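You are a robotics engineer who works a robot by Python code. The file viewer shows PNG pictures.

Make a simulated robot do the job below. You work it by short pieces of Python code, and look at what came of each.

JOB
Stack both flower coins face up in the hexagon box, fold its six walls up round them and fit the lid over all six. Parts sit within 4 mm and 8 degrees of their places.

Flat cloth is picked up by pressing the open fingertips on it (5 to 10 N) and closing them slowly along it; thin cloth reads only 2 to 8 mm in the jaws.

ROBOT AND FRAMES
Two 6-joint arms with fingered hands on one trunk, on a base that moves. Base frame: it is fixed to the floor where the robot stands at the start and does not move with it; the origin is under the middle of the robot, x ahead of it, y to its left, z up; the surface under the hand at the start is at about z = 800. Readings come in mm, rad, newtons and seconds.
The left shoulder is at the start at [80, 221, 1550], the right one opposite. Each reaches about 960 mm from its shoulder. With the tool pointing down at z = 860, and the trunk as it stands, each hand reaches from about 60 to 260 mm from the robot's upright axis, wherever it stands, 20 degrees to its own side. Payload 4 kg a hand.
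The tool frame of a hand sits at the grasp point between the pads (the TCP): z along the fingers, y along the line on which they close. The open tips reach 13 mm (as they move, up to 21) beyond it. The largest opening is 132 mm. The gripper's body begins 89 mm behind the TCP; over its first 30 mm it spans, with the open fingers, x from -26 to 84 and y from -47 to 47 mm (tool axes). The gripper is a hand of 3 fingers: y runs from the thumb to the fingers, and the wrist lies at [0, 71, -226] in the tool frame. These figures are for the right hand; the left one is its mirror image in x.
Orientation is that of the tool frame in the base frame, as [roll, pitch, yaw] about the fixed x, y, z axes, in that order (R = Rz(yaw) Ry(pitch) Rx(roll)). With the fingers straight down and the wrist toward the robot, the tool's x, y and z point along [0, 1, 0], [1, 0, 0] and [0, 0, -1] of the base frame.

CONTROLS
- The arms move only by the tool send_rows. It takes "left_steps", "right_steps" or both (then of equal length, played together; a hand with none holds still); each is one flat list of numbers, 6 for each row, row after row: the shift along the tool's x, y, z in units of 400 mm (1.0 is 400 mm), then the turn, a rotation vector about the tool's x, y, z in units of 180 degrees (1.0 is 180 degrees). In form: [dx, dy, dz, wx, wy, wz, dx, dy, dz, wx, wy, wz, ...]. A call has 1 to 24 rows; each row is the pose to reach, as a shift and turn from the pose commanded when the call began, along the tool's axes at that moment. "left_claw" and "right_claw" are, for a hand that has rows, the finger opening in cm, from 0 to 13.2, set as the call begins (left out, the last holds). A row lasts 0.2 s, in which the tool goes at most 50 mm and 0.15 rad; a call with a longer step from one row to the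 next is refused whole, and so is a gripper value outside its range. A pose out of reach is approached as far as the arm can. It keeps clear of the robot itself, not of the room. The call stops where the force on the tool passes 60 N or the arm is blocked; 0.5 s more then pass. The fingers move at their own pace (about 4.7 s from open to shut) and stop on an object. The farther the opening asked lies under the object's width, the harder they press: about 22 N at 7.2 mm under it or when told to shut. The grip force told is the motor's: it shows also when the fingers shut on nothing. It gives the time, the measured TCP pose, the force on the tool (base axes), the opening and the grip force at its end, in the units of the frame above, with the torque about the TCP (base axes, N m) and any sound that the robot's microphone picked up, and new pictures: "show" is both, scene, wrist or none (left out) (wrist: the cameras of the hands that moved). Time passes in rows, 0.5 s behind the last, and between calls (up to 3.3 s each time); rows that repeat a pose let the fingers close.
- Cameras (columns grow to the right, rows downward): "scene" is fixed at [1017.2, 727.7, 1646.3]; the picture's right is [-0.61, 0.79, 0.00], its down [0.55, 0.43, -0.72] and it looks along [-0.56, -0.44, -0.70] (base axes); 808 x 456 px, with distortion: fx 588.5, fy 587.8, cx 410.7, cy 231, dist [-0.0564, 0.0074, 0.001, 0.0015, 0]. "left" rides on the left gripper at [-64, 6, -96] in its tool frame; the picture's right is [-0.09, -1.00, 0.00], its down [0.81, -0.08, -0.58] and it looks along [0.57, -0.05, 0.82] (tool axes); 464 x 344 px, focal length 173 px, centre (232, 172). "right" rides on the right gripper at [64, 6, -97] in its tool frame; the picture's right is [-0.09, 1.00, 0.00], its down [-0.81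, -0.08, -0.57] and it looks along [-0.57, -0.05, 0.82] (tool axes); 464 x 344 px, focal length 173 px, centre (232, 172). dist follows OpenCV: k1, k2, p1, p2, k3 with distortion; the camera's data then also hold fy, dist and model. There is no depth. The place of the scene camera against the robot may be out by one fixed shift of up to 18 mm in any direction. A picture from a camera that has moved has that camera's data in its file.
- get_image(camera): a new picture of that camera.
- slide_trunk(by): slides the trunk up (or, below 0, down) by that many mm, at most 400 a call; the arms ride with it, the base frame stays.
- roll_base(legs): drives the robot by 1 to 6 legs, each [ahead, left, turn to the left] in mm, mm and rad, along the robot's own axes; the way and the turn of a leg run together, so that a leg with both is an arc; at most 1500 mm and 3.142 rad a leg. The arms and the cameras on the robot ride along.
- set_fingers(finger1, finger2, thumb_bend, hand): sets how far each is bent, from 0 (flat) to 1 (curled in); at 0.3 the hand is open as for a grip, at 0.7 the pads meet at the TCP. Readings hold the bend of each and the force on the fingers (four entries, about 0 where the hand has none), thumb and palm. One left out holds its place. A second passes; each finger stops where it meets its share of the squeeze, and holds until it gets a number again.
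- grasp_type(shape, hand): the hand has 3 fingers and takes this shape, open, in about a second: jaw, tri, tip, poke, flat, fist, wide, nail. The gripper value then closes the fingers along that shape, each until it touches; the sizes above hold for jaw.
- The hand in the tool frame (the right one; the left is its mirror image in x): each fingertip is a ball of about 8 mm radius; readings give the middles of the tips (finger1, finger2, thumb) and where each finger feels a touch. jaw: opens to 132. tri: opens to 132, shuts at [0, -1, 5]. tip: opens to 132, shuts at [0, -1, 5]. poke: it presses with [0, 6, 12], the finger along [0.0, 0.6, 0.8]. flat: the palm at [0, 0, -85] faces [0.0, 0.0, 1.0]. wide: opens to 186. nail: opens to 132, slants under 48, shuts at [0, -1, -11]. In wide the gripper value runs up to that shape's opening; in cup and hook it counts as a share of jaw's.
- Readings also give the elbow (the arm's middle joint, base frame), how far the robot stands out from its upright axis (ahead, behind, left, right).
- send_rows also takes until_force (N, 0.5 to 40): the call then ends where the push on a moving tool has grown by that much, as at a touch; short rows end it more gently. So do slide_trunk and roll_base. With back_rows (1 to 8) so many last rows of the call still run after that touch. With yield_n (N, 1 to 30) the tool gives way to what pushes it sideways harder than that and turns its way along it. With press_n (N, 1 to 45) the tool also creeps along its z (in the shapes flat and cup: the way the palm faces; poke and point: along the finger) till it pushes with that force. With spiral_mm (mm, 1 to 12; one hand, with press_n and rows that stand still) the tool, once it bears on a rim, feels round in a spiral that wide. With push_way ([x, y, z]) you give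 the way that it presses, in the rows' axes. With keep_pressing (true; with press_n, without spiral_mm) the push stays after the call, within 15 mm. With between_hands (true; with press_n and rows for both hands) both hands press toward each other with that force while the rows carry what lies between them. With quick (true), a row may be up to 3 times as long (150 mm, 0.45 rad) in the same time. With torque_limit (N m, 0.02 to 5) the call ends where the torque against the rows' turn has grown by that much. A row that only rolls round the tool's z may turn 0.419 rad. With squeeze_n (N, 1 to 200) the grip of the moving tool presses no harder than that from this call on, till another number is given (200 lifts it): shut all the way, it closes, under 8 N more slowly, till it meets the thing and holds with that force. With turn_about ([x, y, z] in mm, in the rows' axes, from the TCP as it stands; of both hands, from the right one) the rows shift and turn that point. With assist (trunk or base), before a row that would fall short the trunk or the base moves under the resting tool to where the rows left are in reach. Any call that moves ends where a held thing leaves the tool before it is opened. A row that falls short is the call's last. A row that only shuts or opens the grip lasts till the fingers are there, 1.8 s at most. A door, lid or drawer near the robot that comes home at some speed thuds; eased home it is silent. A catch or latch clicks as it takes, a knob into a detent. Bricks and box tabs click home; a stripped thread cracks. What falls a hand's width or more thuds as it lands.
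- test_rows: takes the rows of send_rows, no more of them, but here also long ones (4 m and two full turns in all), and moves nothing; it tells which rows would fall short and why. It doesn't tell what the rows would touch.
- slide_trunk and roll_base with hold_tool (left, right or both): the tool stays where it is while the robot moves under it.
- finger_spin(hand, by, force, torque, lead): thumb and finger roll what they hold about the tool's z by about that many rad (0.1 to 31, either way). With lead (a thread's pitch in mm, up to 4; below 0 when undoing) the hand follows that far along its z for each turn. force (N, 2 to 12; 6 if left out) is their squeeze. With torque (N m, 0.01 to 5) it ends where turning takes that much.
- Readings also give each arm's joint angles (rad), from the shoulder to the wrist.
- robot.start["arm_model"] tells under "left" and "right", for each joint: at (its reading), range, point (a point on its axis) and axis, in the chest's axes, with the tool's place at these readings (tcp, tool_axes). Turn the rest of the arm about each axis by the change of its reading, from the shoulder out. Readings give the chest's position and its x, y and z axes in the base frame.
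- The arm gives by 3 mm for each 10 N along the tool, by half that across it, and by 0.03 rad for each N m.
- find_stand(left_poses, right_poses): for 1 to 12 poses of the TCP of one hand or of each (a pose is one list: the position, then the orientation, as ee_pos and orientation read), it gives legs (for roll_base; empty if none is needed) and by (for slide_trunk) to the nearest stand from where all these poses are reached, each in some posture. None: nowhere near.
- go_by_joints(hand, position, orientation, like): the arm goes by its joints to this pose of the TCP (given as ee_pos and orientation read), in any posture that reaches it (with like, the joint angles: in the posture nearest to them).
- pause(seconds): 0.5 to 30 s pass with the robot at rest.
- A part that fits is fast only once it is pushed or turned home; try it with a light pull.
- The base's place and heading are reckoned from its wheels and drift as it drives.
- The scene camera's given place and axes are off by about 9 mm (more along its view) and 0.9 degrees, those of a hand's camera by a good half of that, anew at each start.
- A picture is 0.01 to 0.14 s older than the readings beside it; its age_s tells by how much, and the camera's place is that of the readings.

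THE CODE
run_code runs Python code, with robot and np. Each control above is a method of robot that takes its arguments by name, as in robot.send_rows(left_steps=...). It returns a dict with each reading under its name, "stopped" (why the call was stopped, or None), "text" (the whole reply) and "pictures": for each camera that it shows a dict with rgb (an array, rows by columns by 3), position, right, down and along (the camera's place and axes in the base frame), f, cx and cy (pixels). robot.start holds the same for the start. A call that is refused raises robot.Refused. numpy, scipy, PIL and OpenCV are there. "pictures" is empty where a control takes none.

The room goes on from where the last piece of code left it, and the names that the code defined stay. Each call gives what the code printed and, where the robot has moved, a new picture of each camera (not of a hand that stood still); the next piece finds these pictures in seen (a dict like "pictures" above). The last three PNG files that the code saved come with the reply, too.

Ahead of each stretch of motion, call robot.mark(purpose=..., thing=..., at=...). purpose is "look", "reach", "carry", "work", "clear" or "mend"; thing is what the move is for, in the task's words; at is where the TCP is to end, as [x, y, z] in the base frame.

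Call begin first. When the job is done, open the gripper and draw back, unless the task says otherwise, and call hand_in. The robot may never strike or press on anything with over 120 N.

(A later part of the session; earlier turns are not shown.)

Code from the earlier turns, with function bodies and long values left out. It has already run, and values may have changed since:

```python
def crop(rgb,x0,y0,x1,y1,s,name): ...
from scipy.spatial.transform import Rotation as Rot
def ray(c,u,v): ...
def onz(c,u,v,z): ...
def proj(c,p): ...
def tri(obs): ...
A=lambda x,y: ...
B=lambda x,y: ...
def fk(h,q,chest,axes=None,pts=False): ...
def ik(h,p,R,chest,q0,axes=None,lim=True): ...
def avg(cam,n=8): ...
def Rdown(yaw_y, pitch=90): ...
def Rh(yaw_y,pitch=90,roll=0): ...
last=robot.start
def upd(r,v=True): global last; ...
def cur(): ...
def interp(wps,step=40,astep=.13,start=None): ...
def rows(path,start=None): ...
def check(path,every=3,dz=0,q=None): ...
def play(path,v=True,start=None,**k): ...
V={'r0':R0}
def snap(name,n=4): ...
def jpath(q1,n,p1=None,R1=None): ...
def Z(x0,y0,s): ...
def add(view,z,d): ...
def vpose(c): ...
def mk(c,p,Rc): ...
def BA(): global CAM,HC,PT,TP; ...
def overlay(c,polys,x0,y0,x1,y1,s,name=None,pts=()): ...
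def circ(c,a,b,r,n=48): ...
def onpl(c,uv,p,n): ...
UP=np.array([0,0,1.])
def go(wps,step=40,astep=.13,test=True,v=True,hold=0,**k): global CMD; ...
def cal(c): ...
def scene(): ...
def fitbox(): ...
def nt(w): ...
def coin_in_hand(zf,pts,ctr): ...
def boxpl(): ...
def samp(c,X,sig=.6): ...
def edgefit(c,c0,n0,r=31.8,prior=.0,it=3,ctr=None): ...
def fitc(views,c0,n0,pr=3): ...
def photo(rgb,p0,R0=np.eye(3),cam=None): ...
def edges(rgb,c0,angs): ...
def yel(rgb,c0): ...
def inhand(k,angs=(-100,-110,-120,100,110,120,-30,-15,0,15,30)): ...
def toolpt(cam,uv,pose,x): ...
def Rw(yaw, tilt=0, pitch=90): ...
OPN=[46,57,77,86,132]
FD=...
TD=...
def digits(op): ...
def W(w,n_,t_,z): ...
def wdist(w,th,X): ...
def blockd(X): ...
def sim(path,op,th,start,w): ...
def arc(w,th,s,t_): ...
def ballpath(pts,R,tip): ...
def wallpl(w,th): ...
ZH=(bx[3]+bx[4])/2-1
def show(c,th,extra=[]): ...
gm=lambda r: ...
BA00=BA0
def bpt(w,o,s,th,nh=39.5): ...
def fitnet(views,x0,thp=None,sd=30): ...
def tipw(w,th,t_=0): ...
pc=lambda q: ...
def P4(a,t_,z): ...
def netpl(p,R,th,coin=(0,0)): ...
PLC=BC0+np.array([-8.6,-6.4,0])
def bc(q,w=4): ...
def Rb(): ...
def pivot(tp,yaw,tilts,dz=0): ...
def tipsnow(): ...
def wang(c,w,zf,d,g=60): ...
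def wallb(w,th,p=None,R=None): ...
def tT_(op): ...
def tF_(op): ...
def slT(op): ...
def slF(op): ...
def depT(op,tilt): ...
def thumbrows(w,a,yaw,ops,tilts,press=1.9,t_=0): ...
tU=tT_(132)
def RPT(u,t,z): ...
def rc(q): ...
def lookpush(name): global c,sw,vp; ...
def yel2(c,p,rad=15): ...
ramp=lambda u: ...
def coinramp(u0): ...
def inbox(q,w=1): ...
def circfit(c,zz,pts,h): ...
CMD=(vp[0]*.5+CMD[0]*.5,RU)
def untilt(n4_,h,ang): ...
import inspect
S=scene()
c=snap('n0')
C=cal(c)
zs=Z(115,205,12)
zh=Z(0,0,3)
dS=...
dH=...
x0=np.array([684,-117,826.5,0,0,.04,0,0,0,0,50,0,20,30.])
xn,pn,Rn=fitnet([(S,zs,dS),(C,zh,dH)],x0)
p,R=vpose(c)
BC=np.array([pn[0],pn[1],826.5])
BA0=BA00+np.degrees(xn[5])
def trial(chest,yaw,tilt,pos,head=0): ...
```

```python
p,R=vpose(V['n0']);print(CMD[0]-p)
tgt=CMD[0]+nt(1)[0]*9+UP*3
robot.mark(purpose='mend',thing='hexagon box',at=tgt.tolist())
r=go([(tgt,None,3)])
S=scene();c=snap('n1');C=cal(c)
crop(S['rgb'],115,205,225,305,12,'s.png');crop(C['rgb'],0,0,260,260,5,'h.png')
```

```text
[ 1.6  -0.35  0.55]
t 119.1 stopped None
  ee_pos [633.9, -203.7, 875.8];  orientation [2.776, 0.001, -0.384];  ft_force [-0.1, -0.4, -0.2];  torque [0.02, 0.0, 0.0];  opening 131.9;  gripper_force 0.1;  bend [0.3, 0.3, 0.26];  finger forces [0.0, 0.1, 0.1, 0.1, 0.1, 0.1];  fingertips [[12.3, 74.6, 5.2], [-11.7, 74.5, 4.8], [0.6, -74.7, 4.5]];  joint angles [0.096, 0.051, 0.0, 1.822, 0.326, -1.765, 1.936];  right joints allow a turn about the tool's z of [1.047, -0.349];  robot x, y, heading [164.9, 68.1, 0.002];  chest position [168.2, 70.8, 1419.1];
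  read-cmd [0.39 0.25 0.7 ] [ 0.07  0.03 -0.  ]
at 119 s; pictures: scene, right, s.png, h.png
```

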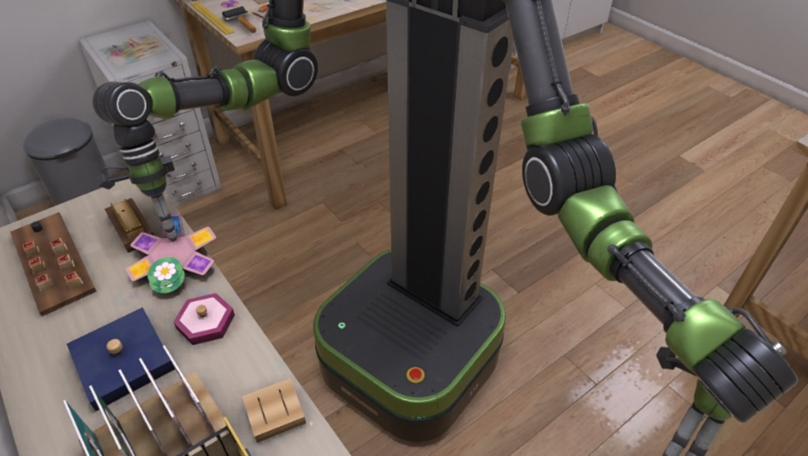

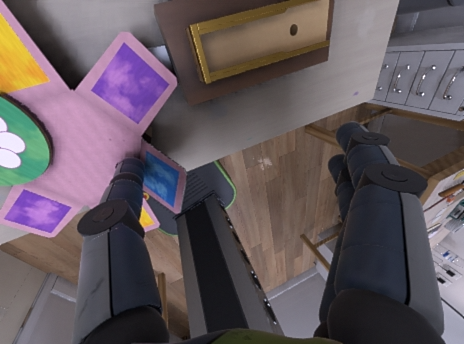

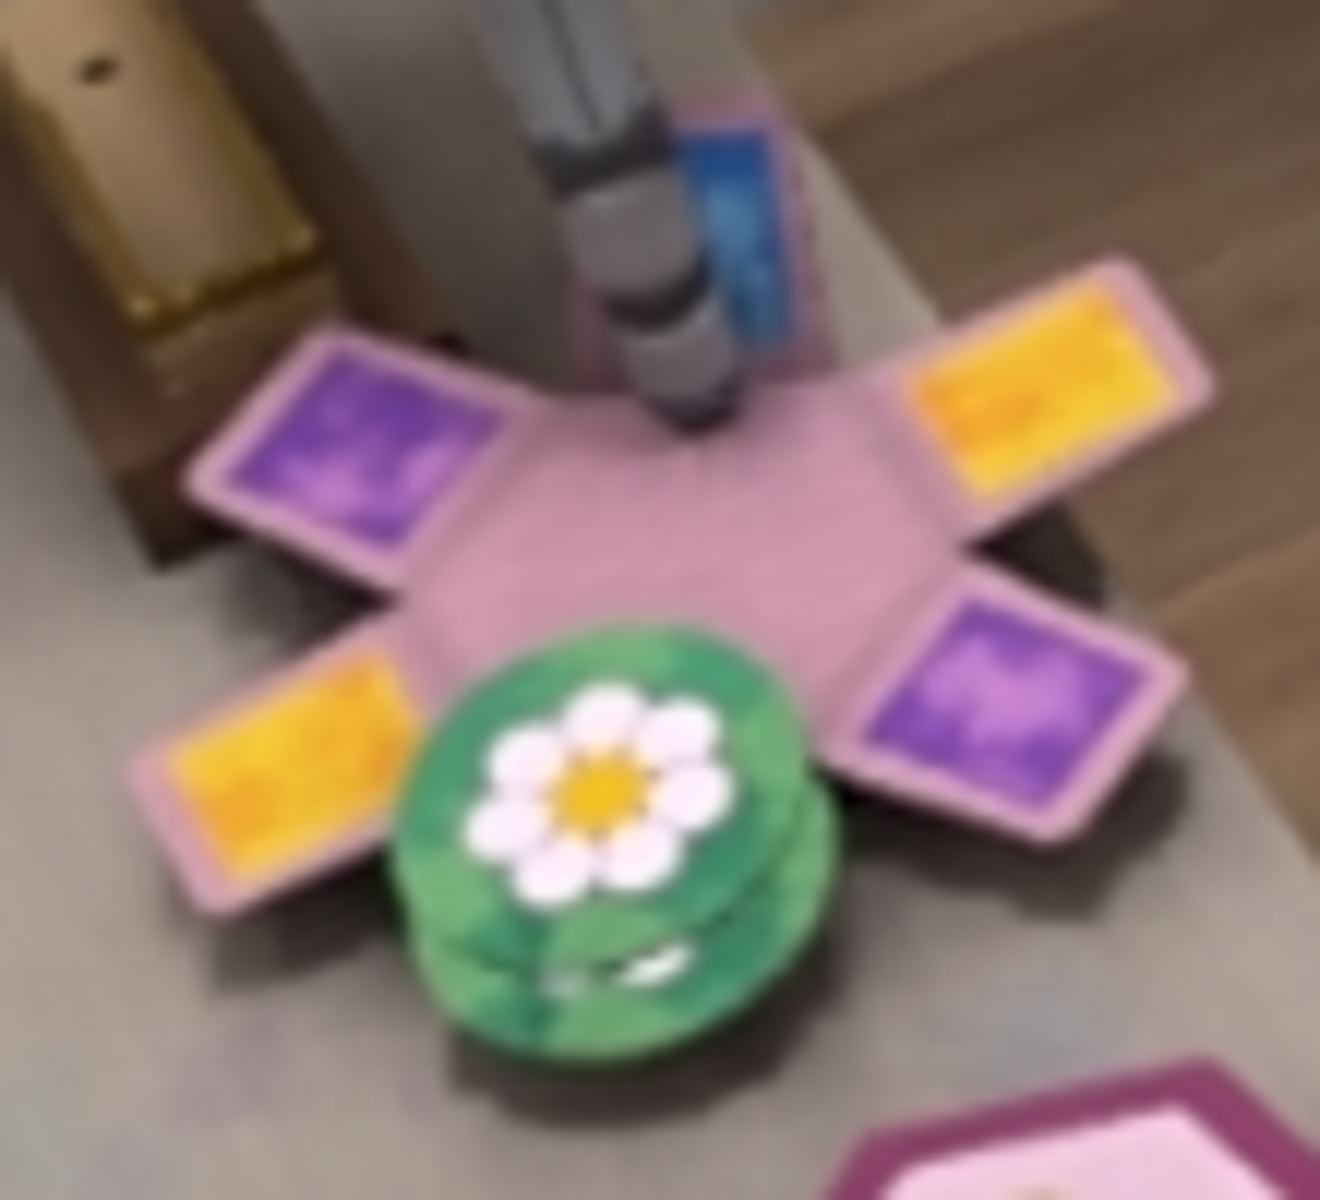

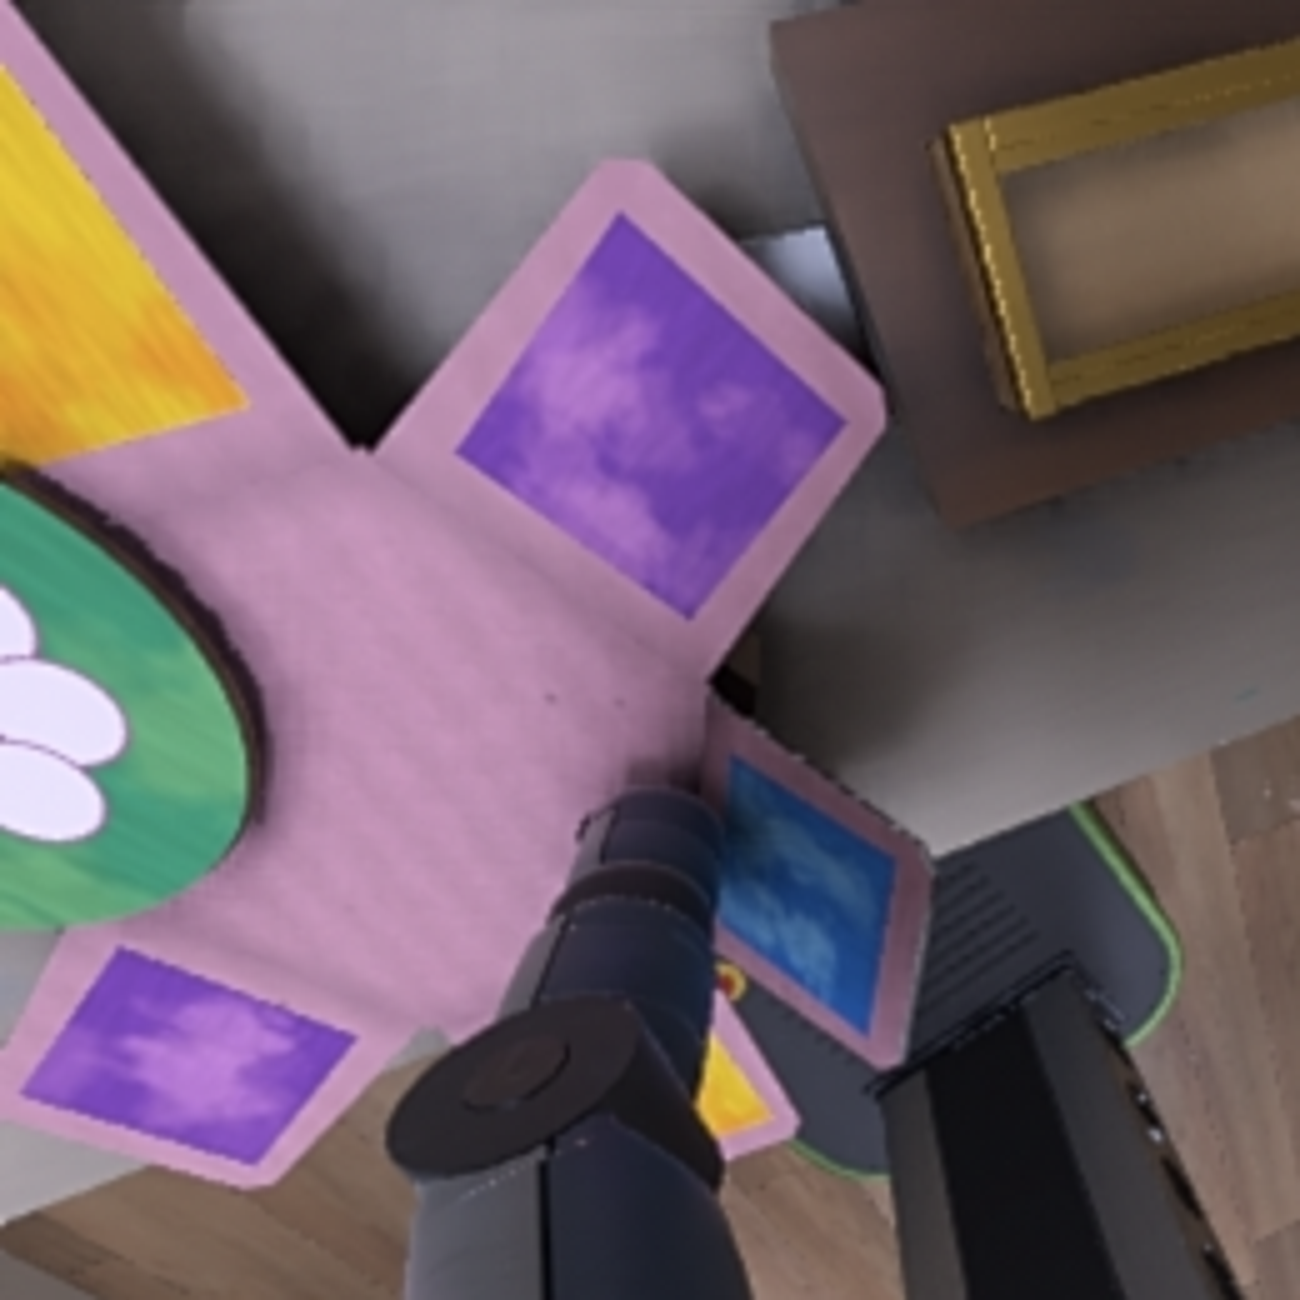

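```python
zh=Z(0,0,5);pF,RF,xF=pn.copy(),Rn.copy(),xn.copy()
dS={(5,0,1):(397,552),(5,0,-1):(513,413),(5,1,1):(220,483),(5,1,-1):(335,345),
(3,0,1):(898,385),(3,0,-1):(977,505),(3,1,1):(1103,277),(3,1,-1):(1178,392),
(2,0,1):(975,590),(2,0,-1):(858,740),(2,1,1):(1157,668),(2,1,-1):(1045,815),
(0,0,-1):(377,640),(0,1,-1):(163,757),(0,1,1):(240,885),(4,1,-1):(768,128),(4,0,-1):(793,340),'c':(600,796)}
dH={(5,0,1):(455,452),(5,0,-1):(692,621),(5,1,1):(620,210),(5,1,-1):(847,421),(4,0,1):(729,757),(4,1,1):(897,859),(4,1,-1):(868,1037),(2,0,1):(358,1037),(2,1,1):(255,1166),(2,0,-1):(120,946),(2,1,-1):(20,1095),(0,0,-1):(249,404),(3,1,1):(772,1118)}
xn,pn,Rn=fitnet([(S,zs,dS),(C,zh,dH)],xF)
p,R=vpose(c);print('thumb',inbox(p+R@tU,4))
tl=np.arccos(Rn[2,2]);print('pivot dist',(pn[2]-826.4)/np.sin(tl))
for uv in [(752,630),(762,645),(760,682),(727,657)]: print(bc(onz(C,zh(*uv),825)),bc(onz(C,zh(*uv),801)))
```

```text
centre [ 682.63 -115.18  830.68] shift [-6.58 -1.82  4.18] tilt 7.9 toward 41.0 rot [-4.91  6.17  5.25] walls [ 2.47  0.   -1.56 -0.37 48.16  1.26] coin [27.47 36.62] rms 0.43
thumb [35.44  0.66  8.87]
pivot dist 31.219509842777892
Traceback (most recent call last):
  File "code79", line 10, in <module>
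    for uv in [(752,630),(762,645),(760,682),(727,657)]: print(bc(onz(C,zh(*uv),825)),bc(onz(C,zh(*uv),801)))
                                                                  ~~~^^^^^^^^^^^^^^^
TypeError: onz() missing 1 required positional argument: 'z'
at 119 s; pictures: none, as the robot has not moved
```

```python
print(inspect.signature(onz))
hexp=lambda c_,ap,z,a0:[np.array([c_[0]+ap/np.cos(np.pi/6)*np.cos(np.radians(a0+30+60*k)),c_[1]+ap/np.cos(np.pi/6)*np.sin(np.radians(a0+30+60*k)),z]) for k in range(6)]
Cg=dict(C);Cg['rgb']=(255*(C['rgb']/255.)**.55).astype(np.uint8)
overlay(Cg,[hexp(PLC,36.7,825,BA00)],125,110,175,160,20,'h.png')
for uv in [(752,630),(762,645),(760,682),(727,657)]: print(onz(C,*zh(*uv),825))
print(hexp(PLC,36.7,825,BA00)[4])
ball=pF+RF@np.array([0,0,9.3])+nt(4)[0]*39
for cz in(1419,1500,1540,1570):
    print(cz)
    for yaw,tl in[(-112,-21),(-60,-15),(-15,-12),(15,-12),(45,-8),(45,0)]:
        print('  ',yaw,tl,trial((168,71,cz),yaw,tl,ball-Rw(yaw,tl)@tU))
```

```text
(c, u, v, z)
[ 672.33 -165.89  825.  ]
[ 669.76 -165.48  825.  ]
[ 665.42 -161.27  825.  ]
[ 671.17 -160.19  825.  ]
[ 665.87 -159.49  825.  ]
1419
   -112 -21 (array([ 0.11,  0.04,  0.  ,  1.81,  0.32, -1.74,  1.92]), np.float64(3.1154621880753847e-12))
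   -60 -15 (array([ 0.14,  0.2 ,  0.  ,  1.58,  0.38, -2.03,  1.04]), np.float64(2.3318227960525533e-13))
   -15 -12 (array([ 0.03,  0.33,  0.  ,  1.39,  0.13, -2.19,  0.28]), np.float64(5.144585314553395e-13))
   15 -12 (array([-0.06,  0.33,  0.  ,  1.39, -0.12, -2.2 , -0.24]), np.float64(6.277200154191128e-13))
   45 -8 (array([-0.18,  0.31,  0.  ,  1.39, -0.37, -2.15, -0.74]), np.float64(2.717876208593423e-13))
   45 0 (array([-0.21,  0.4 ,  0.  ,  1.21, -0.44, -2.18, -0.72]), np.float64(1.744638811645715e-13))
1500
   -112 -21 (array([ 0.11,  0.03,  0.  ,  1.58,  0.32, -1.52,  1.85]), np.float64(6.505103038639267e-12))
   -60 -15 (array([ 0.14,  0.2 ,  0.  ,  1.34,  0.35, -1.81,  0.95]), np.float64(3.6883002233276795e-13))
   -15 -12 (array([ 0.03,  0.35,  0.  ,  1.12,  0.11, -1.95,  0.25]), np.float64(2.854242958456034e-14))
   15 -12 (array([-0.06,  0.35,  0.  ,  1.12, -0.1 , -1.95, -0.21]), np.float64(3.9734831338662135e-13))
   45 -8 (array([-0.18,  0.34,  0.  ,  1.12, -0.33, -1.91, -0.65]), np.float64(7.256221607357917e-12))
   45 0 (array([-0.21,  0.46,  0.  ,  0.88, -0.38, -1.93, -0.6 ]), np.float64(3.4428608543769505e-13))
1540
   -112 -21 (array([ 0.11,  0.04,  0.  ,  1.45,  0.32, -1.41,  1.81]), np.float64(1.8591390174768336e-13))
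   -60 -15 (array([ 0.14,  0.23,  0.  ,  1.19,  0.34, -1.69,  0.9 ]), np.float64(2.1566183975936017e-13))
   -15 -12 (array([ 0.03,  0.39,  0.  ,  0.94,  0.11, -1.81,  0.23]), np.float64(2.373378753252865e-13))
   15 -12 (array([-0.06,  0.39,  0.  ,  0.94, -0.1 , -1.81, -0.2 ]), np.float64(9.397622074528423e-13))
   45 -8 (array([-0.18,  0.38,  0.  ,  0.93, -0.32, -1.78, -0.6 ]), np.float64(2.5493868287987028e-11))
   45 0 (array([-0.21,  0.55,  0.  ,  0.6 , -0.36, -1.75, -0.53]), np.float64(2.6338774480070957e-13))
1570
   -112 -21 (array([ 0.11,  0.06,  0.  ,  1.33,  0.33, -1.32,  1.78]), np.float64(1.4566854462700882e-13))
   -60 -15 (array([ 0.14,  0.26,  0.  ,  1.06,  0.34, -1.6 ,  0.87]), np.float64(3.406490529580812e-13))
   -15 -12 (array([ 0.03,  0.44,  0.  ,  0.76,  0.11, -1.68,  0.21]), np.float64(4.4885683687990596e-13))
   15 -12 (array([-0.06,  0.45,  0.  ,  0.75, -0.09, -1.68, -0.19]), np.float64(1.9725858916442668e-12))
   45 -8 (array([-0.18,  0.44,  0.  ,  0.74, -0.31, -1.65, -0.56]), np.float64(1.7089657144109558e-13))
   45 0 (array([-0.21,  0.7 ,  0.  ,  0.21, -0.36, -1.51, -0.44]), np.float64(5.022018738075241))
at 119 s; pictures: h.png
```

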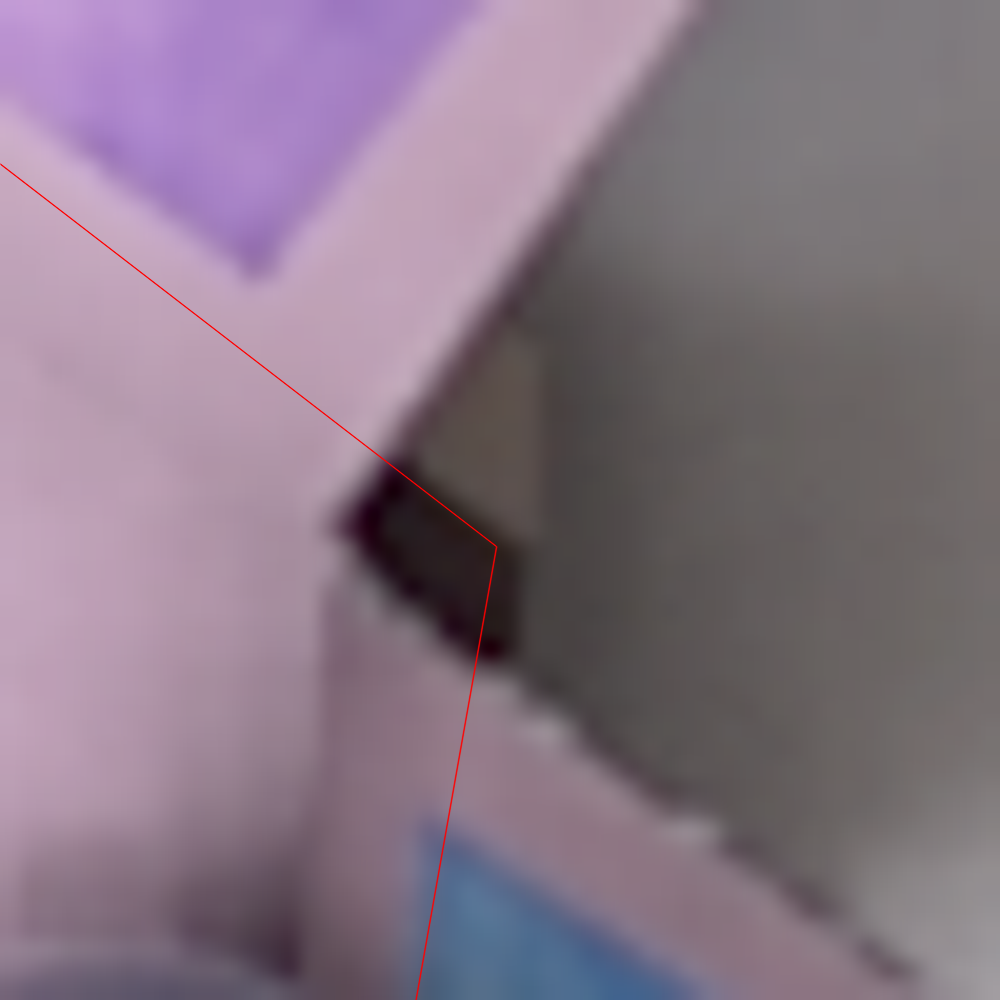

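```python
PLC=np.array([680.1,-121,825.])
p,R=vpose(V['n1']);b0=p+R@tU;off=CMD[0]-p;print(bc(b0,4),off)
pts=[W(4,36.5,.7,836.5),W(4,39,1.2,835.4),W(4,48,3,835.4),W(4,43,3,840)]
wps=[(b-b0+CMD[0],None,3) for b in pts]
robot.mark(purpose='mend',thing='hexagon box',at=wps[-1][0].tolist())
r=go(wps)
S=scene();c=snap('n2');C=cal(c)
crop(S['rgb'],115,205,225,305,12,'s.png');crop(C['rgb'],0,0,260,260,5,'h.png')
```

```text
[ 32.28   0.96 844.31] [-0.13 -0.95  0.27]
t 121.7 stopped None
  ee_pos [628.0, -212.9, 870.9];  orientation [2.776, 0.001, -0.384];  ft_force [0.2, 0.3, 0.3];  torque [0.02, -0.02, -0.04];  opening 131.9;  gripper_force 0.1;  bend [0.3, 0.3, 0.27];  finger forces [0.0, 0.0, 0.0, 0.0, 0.0, 0.0];  fingertips [[12.3, 74.6, 5.2], [-11.7, 74.5, 4.8], [0.5, -76.4, 4.1]];  joint angles [0.122, 0.035, 0.0, 1.827, 0.33, -1.765, 1.909];  right joints allow a turn about the tool's z of [1.047, -0.349];  robot x, y, heading [164.9, 68.1, 0.002];  chest position [168.2, 70.7, 1419.1];
  read-cmd [0.66 0.05 0.11] [ 0.07  0.03 -0.  ]
at 122 s; pictures: scene, right, s.png, h.png
```

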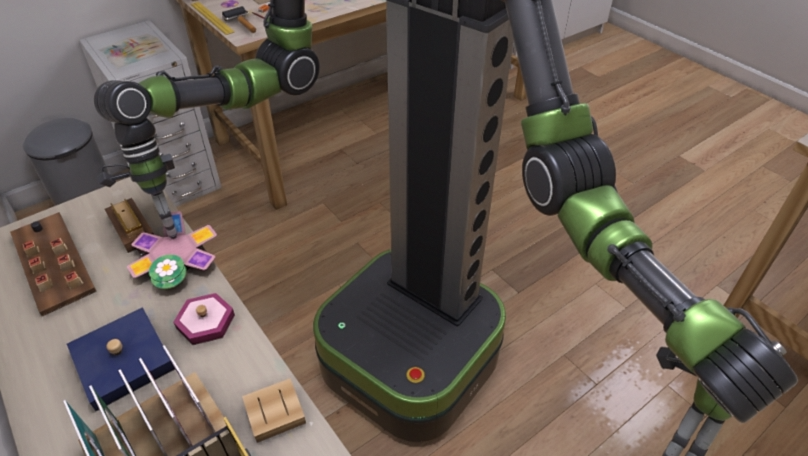

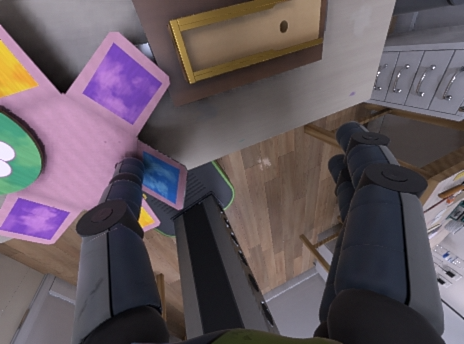

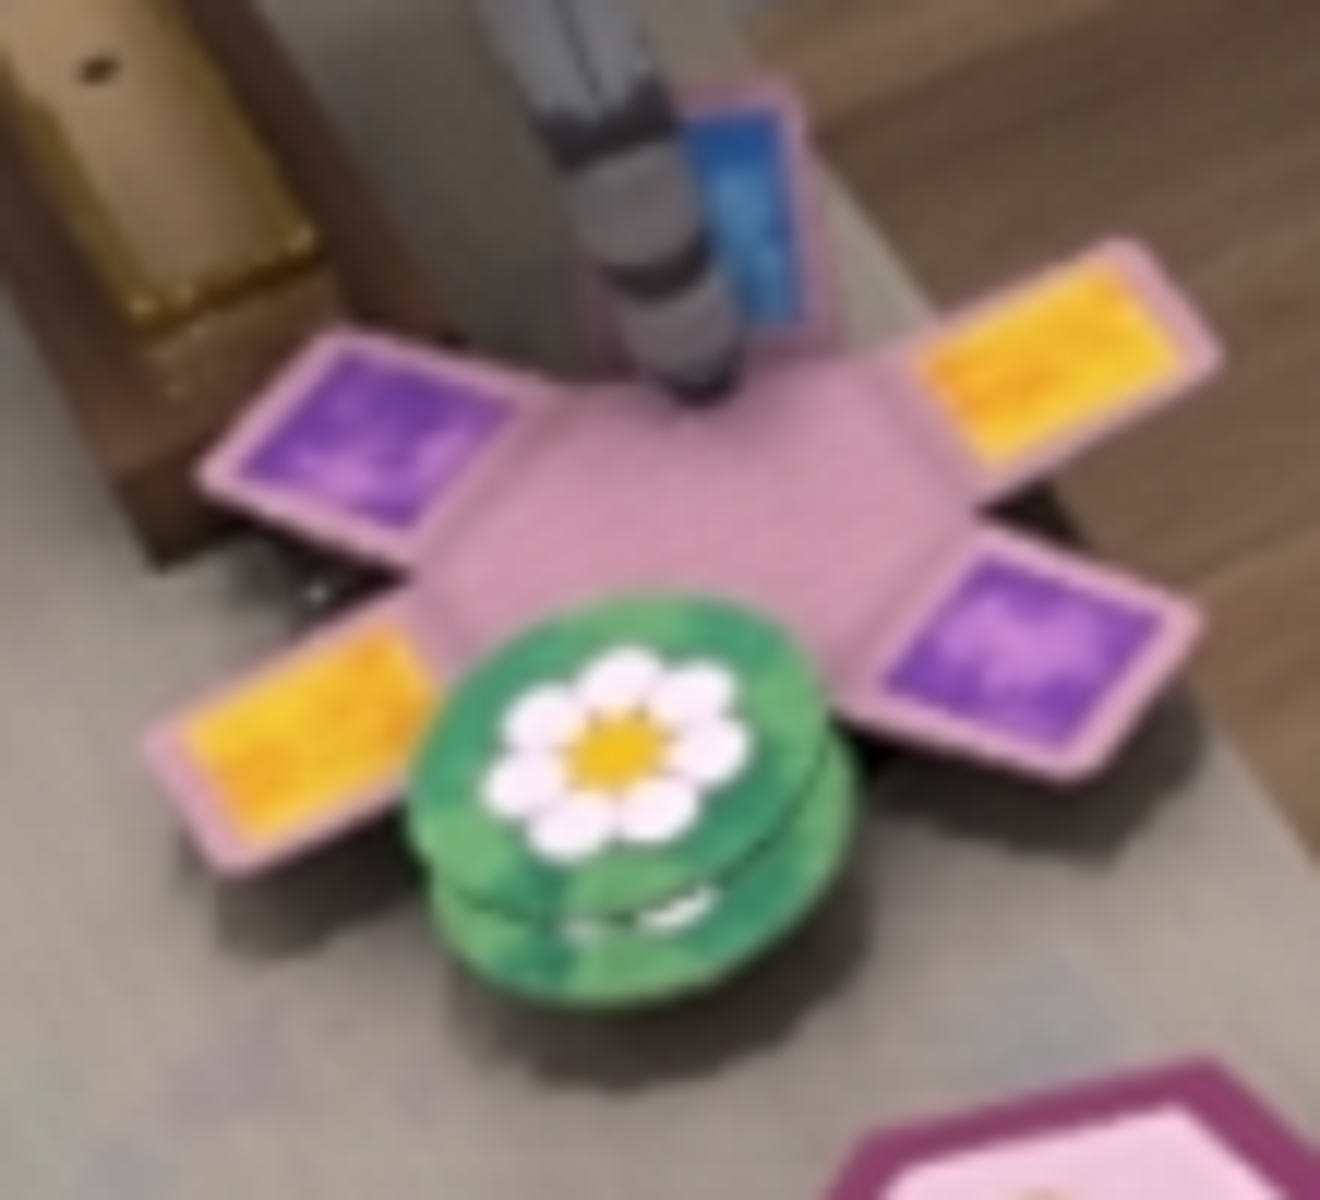

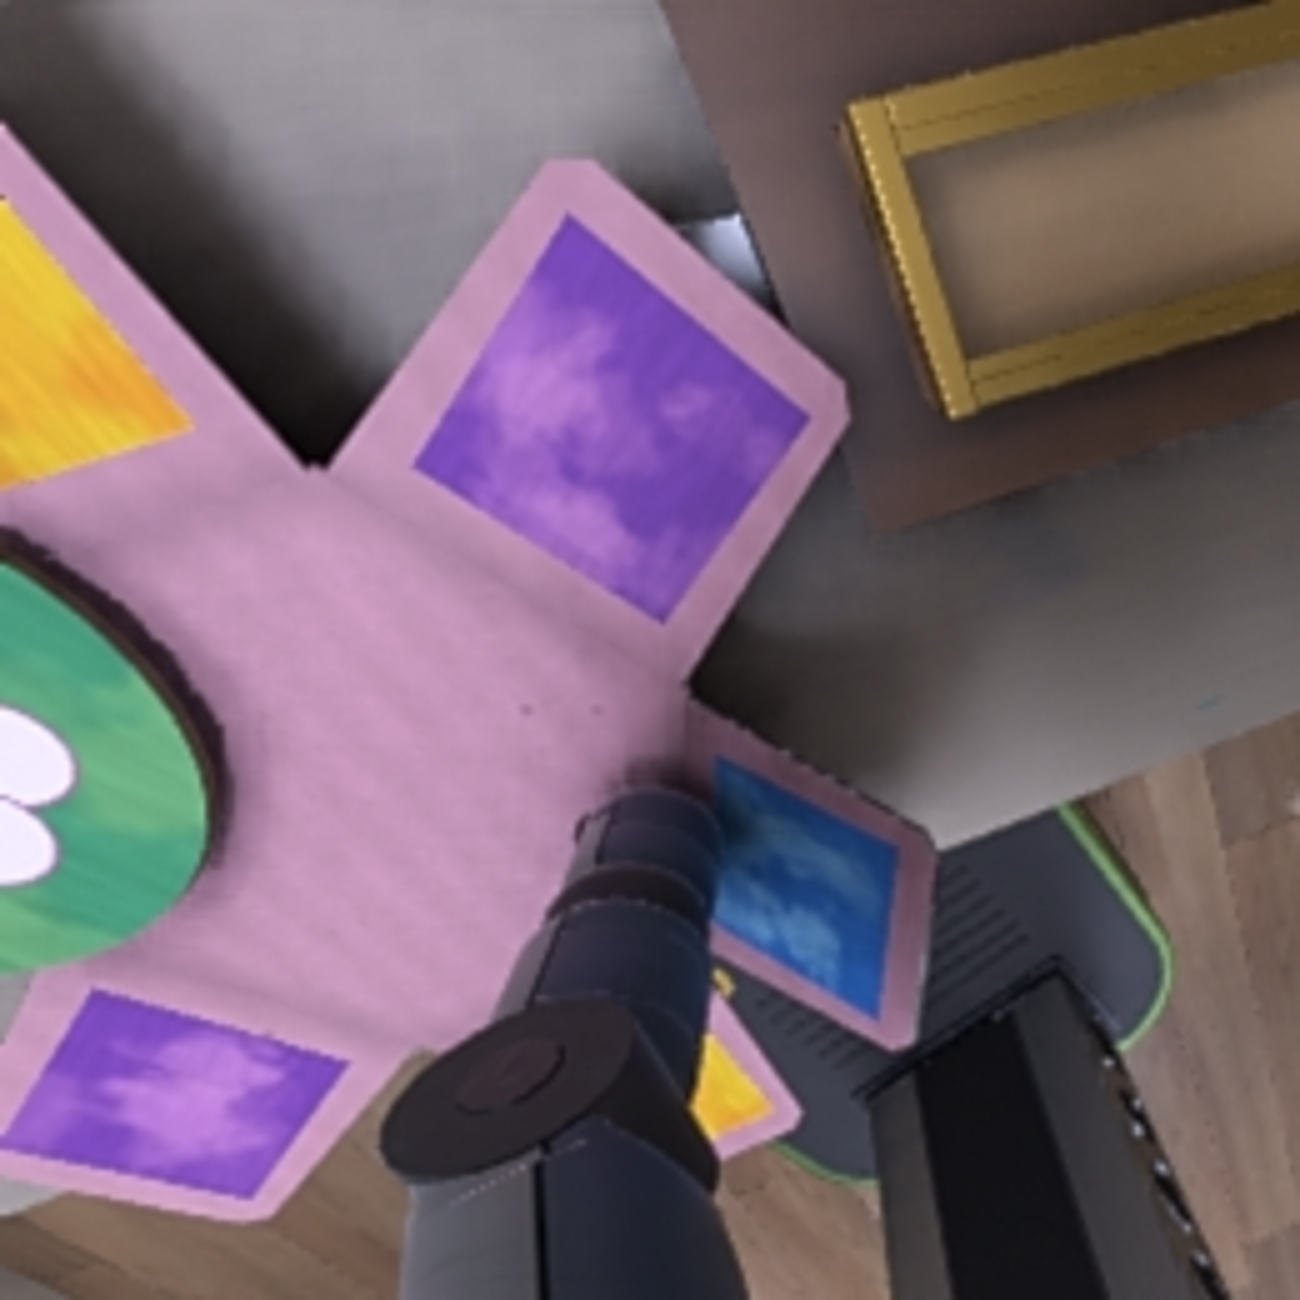

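```python
dS={(5,0,1):(408,535),(5,0,-1):(525,403),(5,1,1):(230,472),(5,1,-1):(350,345),
(3,0,1):(910,363),(3,0,-1):(990,475),(3,1,1):(1107,258),(3,1,-1):(1187,363),
(2,0,1):(987,553),(2,0,-1):(876,693),(2,1,1):(1170,622),(2,1,-1):(1062,757),
(0,0,-1):(392,617),(0,1,-1):(178,732),(0,1,1):(255,848),(4,1,-1):(778,105),(4,0,-1):(808,318),'c':(617,752)}
dH={(5,0,1):(412,466),(5,0,-1):(665,625),(5,1,1):(568,212),(5,1,-1):(811,417),(4,0,1):(717,755),(4,1,1):(900,849),(4,1,-1):(880,1021),(2,0,1):(350,1062),(2,1,1):(251,1201),(2,0,-1):(92,988),(0,0,-1):(194,425),(3,1,1):(774,1106)}
xn,pn,Rn=fitnet([(S,zs,dS),(C,zh,dH)],xF)
p,R=vpose(c);print('thumb',inbox(p+R@tU,4),p+R@tU,'PLC',inbox(PLC))
```

```text
centre [ 676.15 -121.43  828.63] shift [-13.06  -8.06   2.13] tilt 3.1 toward 43.0 rot [-1.94  2.4   7.35] walls [ 0.47 -0.   -1.15 -1.28 46.66  1.17] coin [28.24 37.89] rms 0.36
thumb [36.93  2.13  9.99] [ 652.96 -149.48  840.58] PLC [ 3.2  -2.61 -3.46]
at 122 s; pictures: none, as the robot has not moved
```

```python
BC=np.array([pn[0],pn[1],826.5]);BA0=BA00+np.degrees(xn[5])
robot.mark(purpose='mend',thing='flower coins',at=(W(1,-26,-6,840)-Rw(62,-8)@tU).tolist())
r=upd(robot.slide_trunk(by=105,hold_tool='right'))
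c=snap('n3');p,R=vpose(c);print(p-CMD[0],bc(p+R@tU,1),np.degrees(Rot.from_matrix(R@CMD[1].T).as_rotvec()))
crop(c['rgb'],0,0,260,260,5,'h.png')
```

```text
t 124.1 stopped None
  ee_pos [627.8, -211.6, 871.0];  orientation [2.776, 0.001, -0.384];  ft_force [0.5, 0.3, 0.1];  torque [-0.02, -0.02, -0.01];  opening 131.9;  gripper_force 0.2;  bend [0.3, 0.3, 0.26];  finger forces [0.0, 0.1, 0.0, 0.1, 0.1, 0.0];  fingertips [[12.3, 74.6, 5.2], [-11.7, 74.5, 4.8], [0.5, -76.4, 4.1]];  joint angles [0.122, 0.028, 0.0, 1.525, 0.325, -1.47, 1.81];  robot x, y, heading [164.9, 68.1, 0.002];  chest position [168.4, 71.0, 1525.2];
[-0.09  0.43  0.28] [-36.23  -1.84 840.54] [ 0.06 -0.    0.04]
at 124 s; pictures: scene, left, h.png
```

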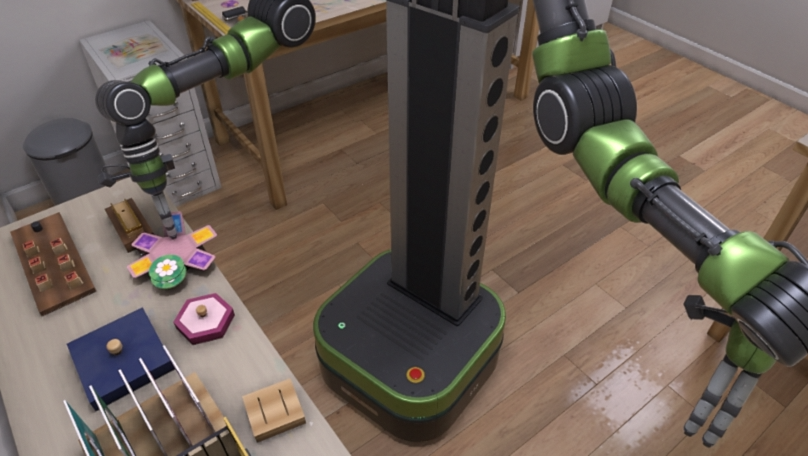

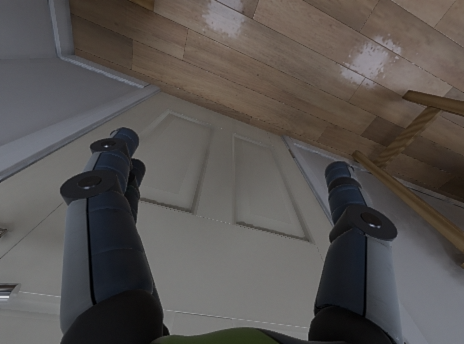

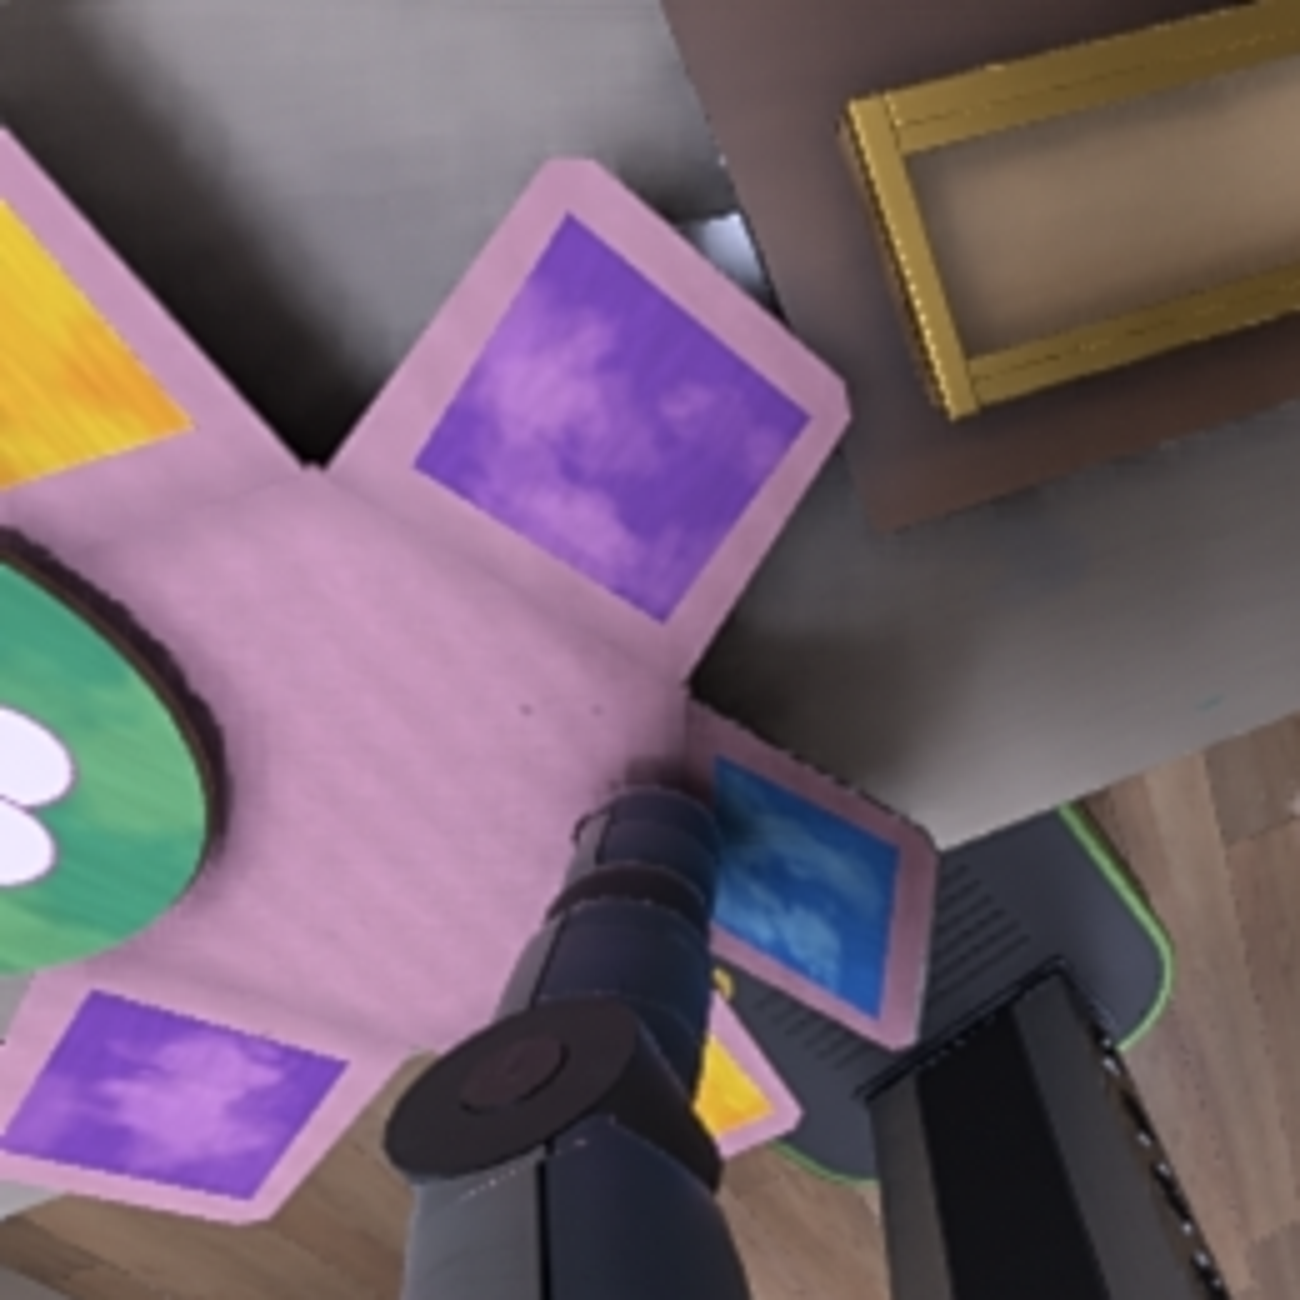

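```python
b0=p+R@tU;off=CMD[0]-p
wps=[]
for i in range(1,25):
    u=i/24;yaw=-112+176*u;tl=-21+9*max(0,(u-.5)*2);v=min(1,u*4)
    b=b0*(1-v)+W(1,-24,-8,839.5)*v
    if u>.5:b=b+nt(1)[1]*(-8)*(u-.5)*2
    wps.append((b+off-Rw(yaw,tl)@tU,Rw(yaw,tl)))
r=go(wps,astep=.149)
S=scene();c=snap('n4');C=cal(c);p,R=vpose(c);print(p-CMD[0],bc(p+R@tU,1))
crop(S['rgb'],115,205,225,305,12,'s.png');crop(C['rgb'],30,40,380,300,4,'h.png')
```

```text
t 129.4 stopped None
  ee_pos [702.4, -84.8, 858.7];  orientation [2.931, 0.002, 2.688];  ft_force [0.3, 0.3, -0.3];  torque [0.01, 0.0, 0.0];  opening 131.9;  gripper_force 0.0;  bend [0.3, 0.3, 0.26];  finger forces [0.0, 0.0, 0.0, 0.0, 0.0, 0.0];  fingertips [[12.3, 74.6, 5.2], [-11.7, 74.5, 4.8], [0.5, -76.4, 4.1]];  joint angles [-0.185, 0.274, 0.0, 1.176, -0.394, -1.738, -0.946];  right joints allow a turn about the tool's z of [4.014, -1.92];  robot x, y, heading [164.9, 68.1, 0.002];  chest position [168.6, 71.5, 1525.2];
  read-cmd [-0.83  0.62 -0.07] [ 0.01 -0.13  0.01]
[-0.67  1.18 -0.42] [-23.84 -15.07 838.79]
at 129 s; pictures: scene, right, s.png, h.png
```

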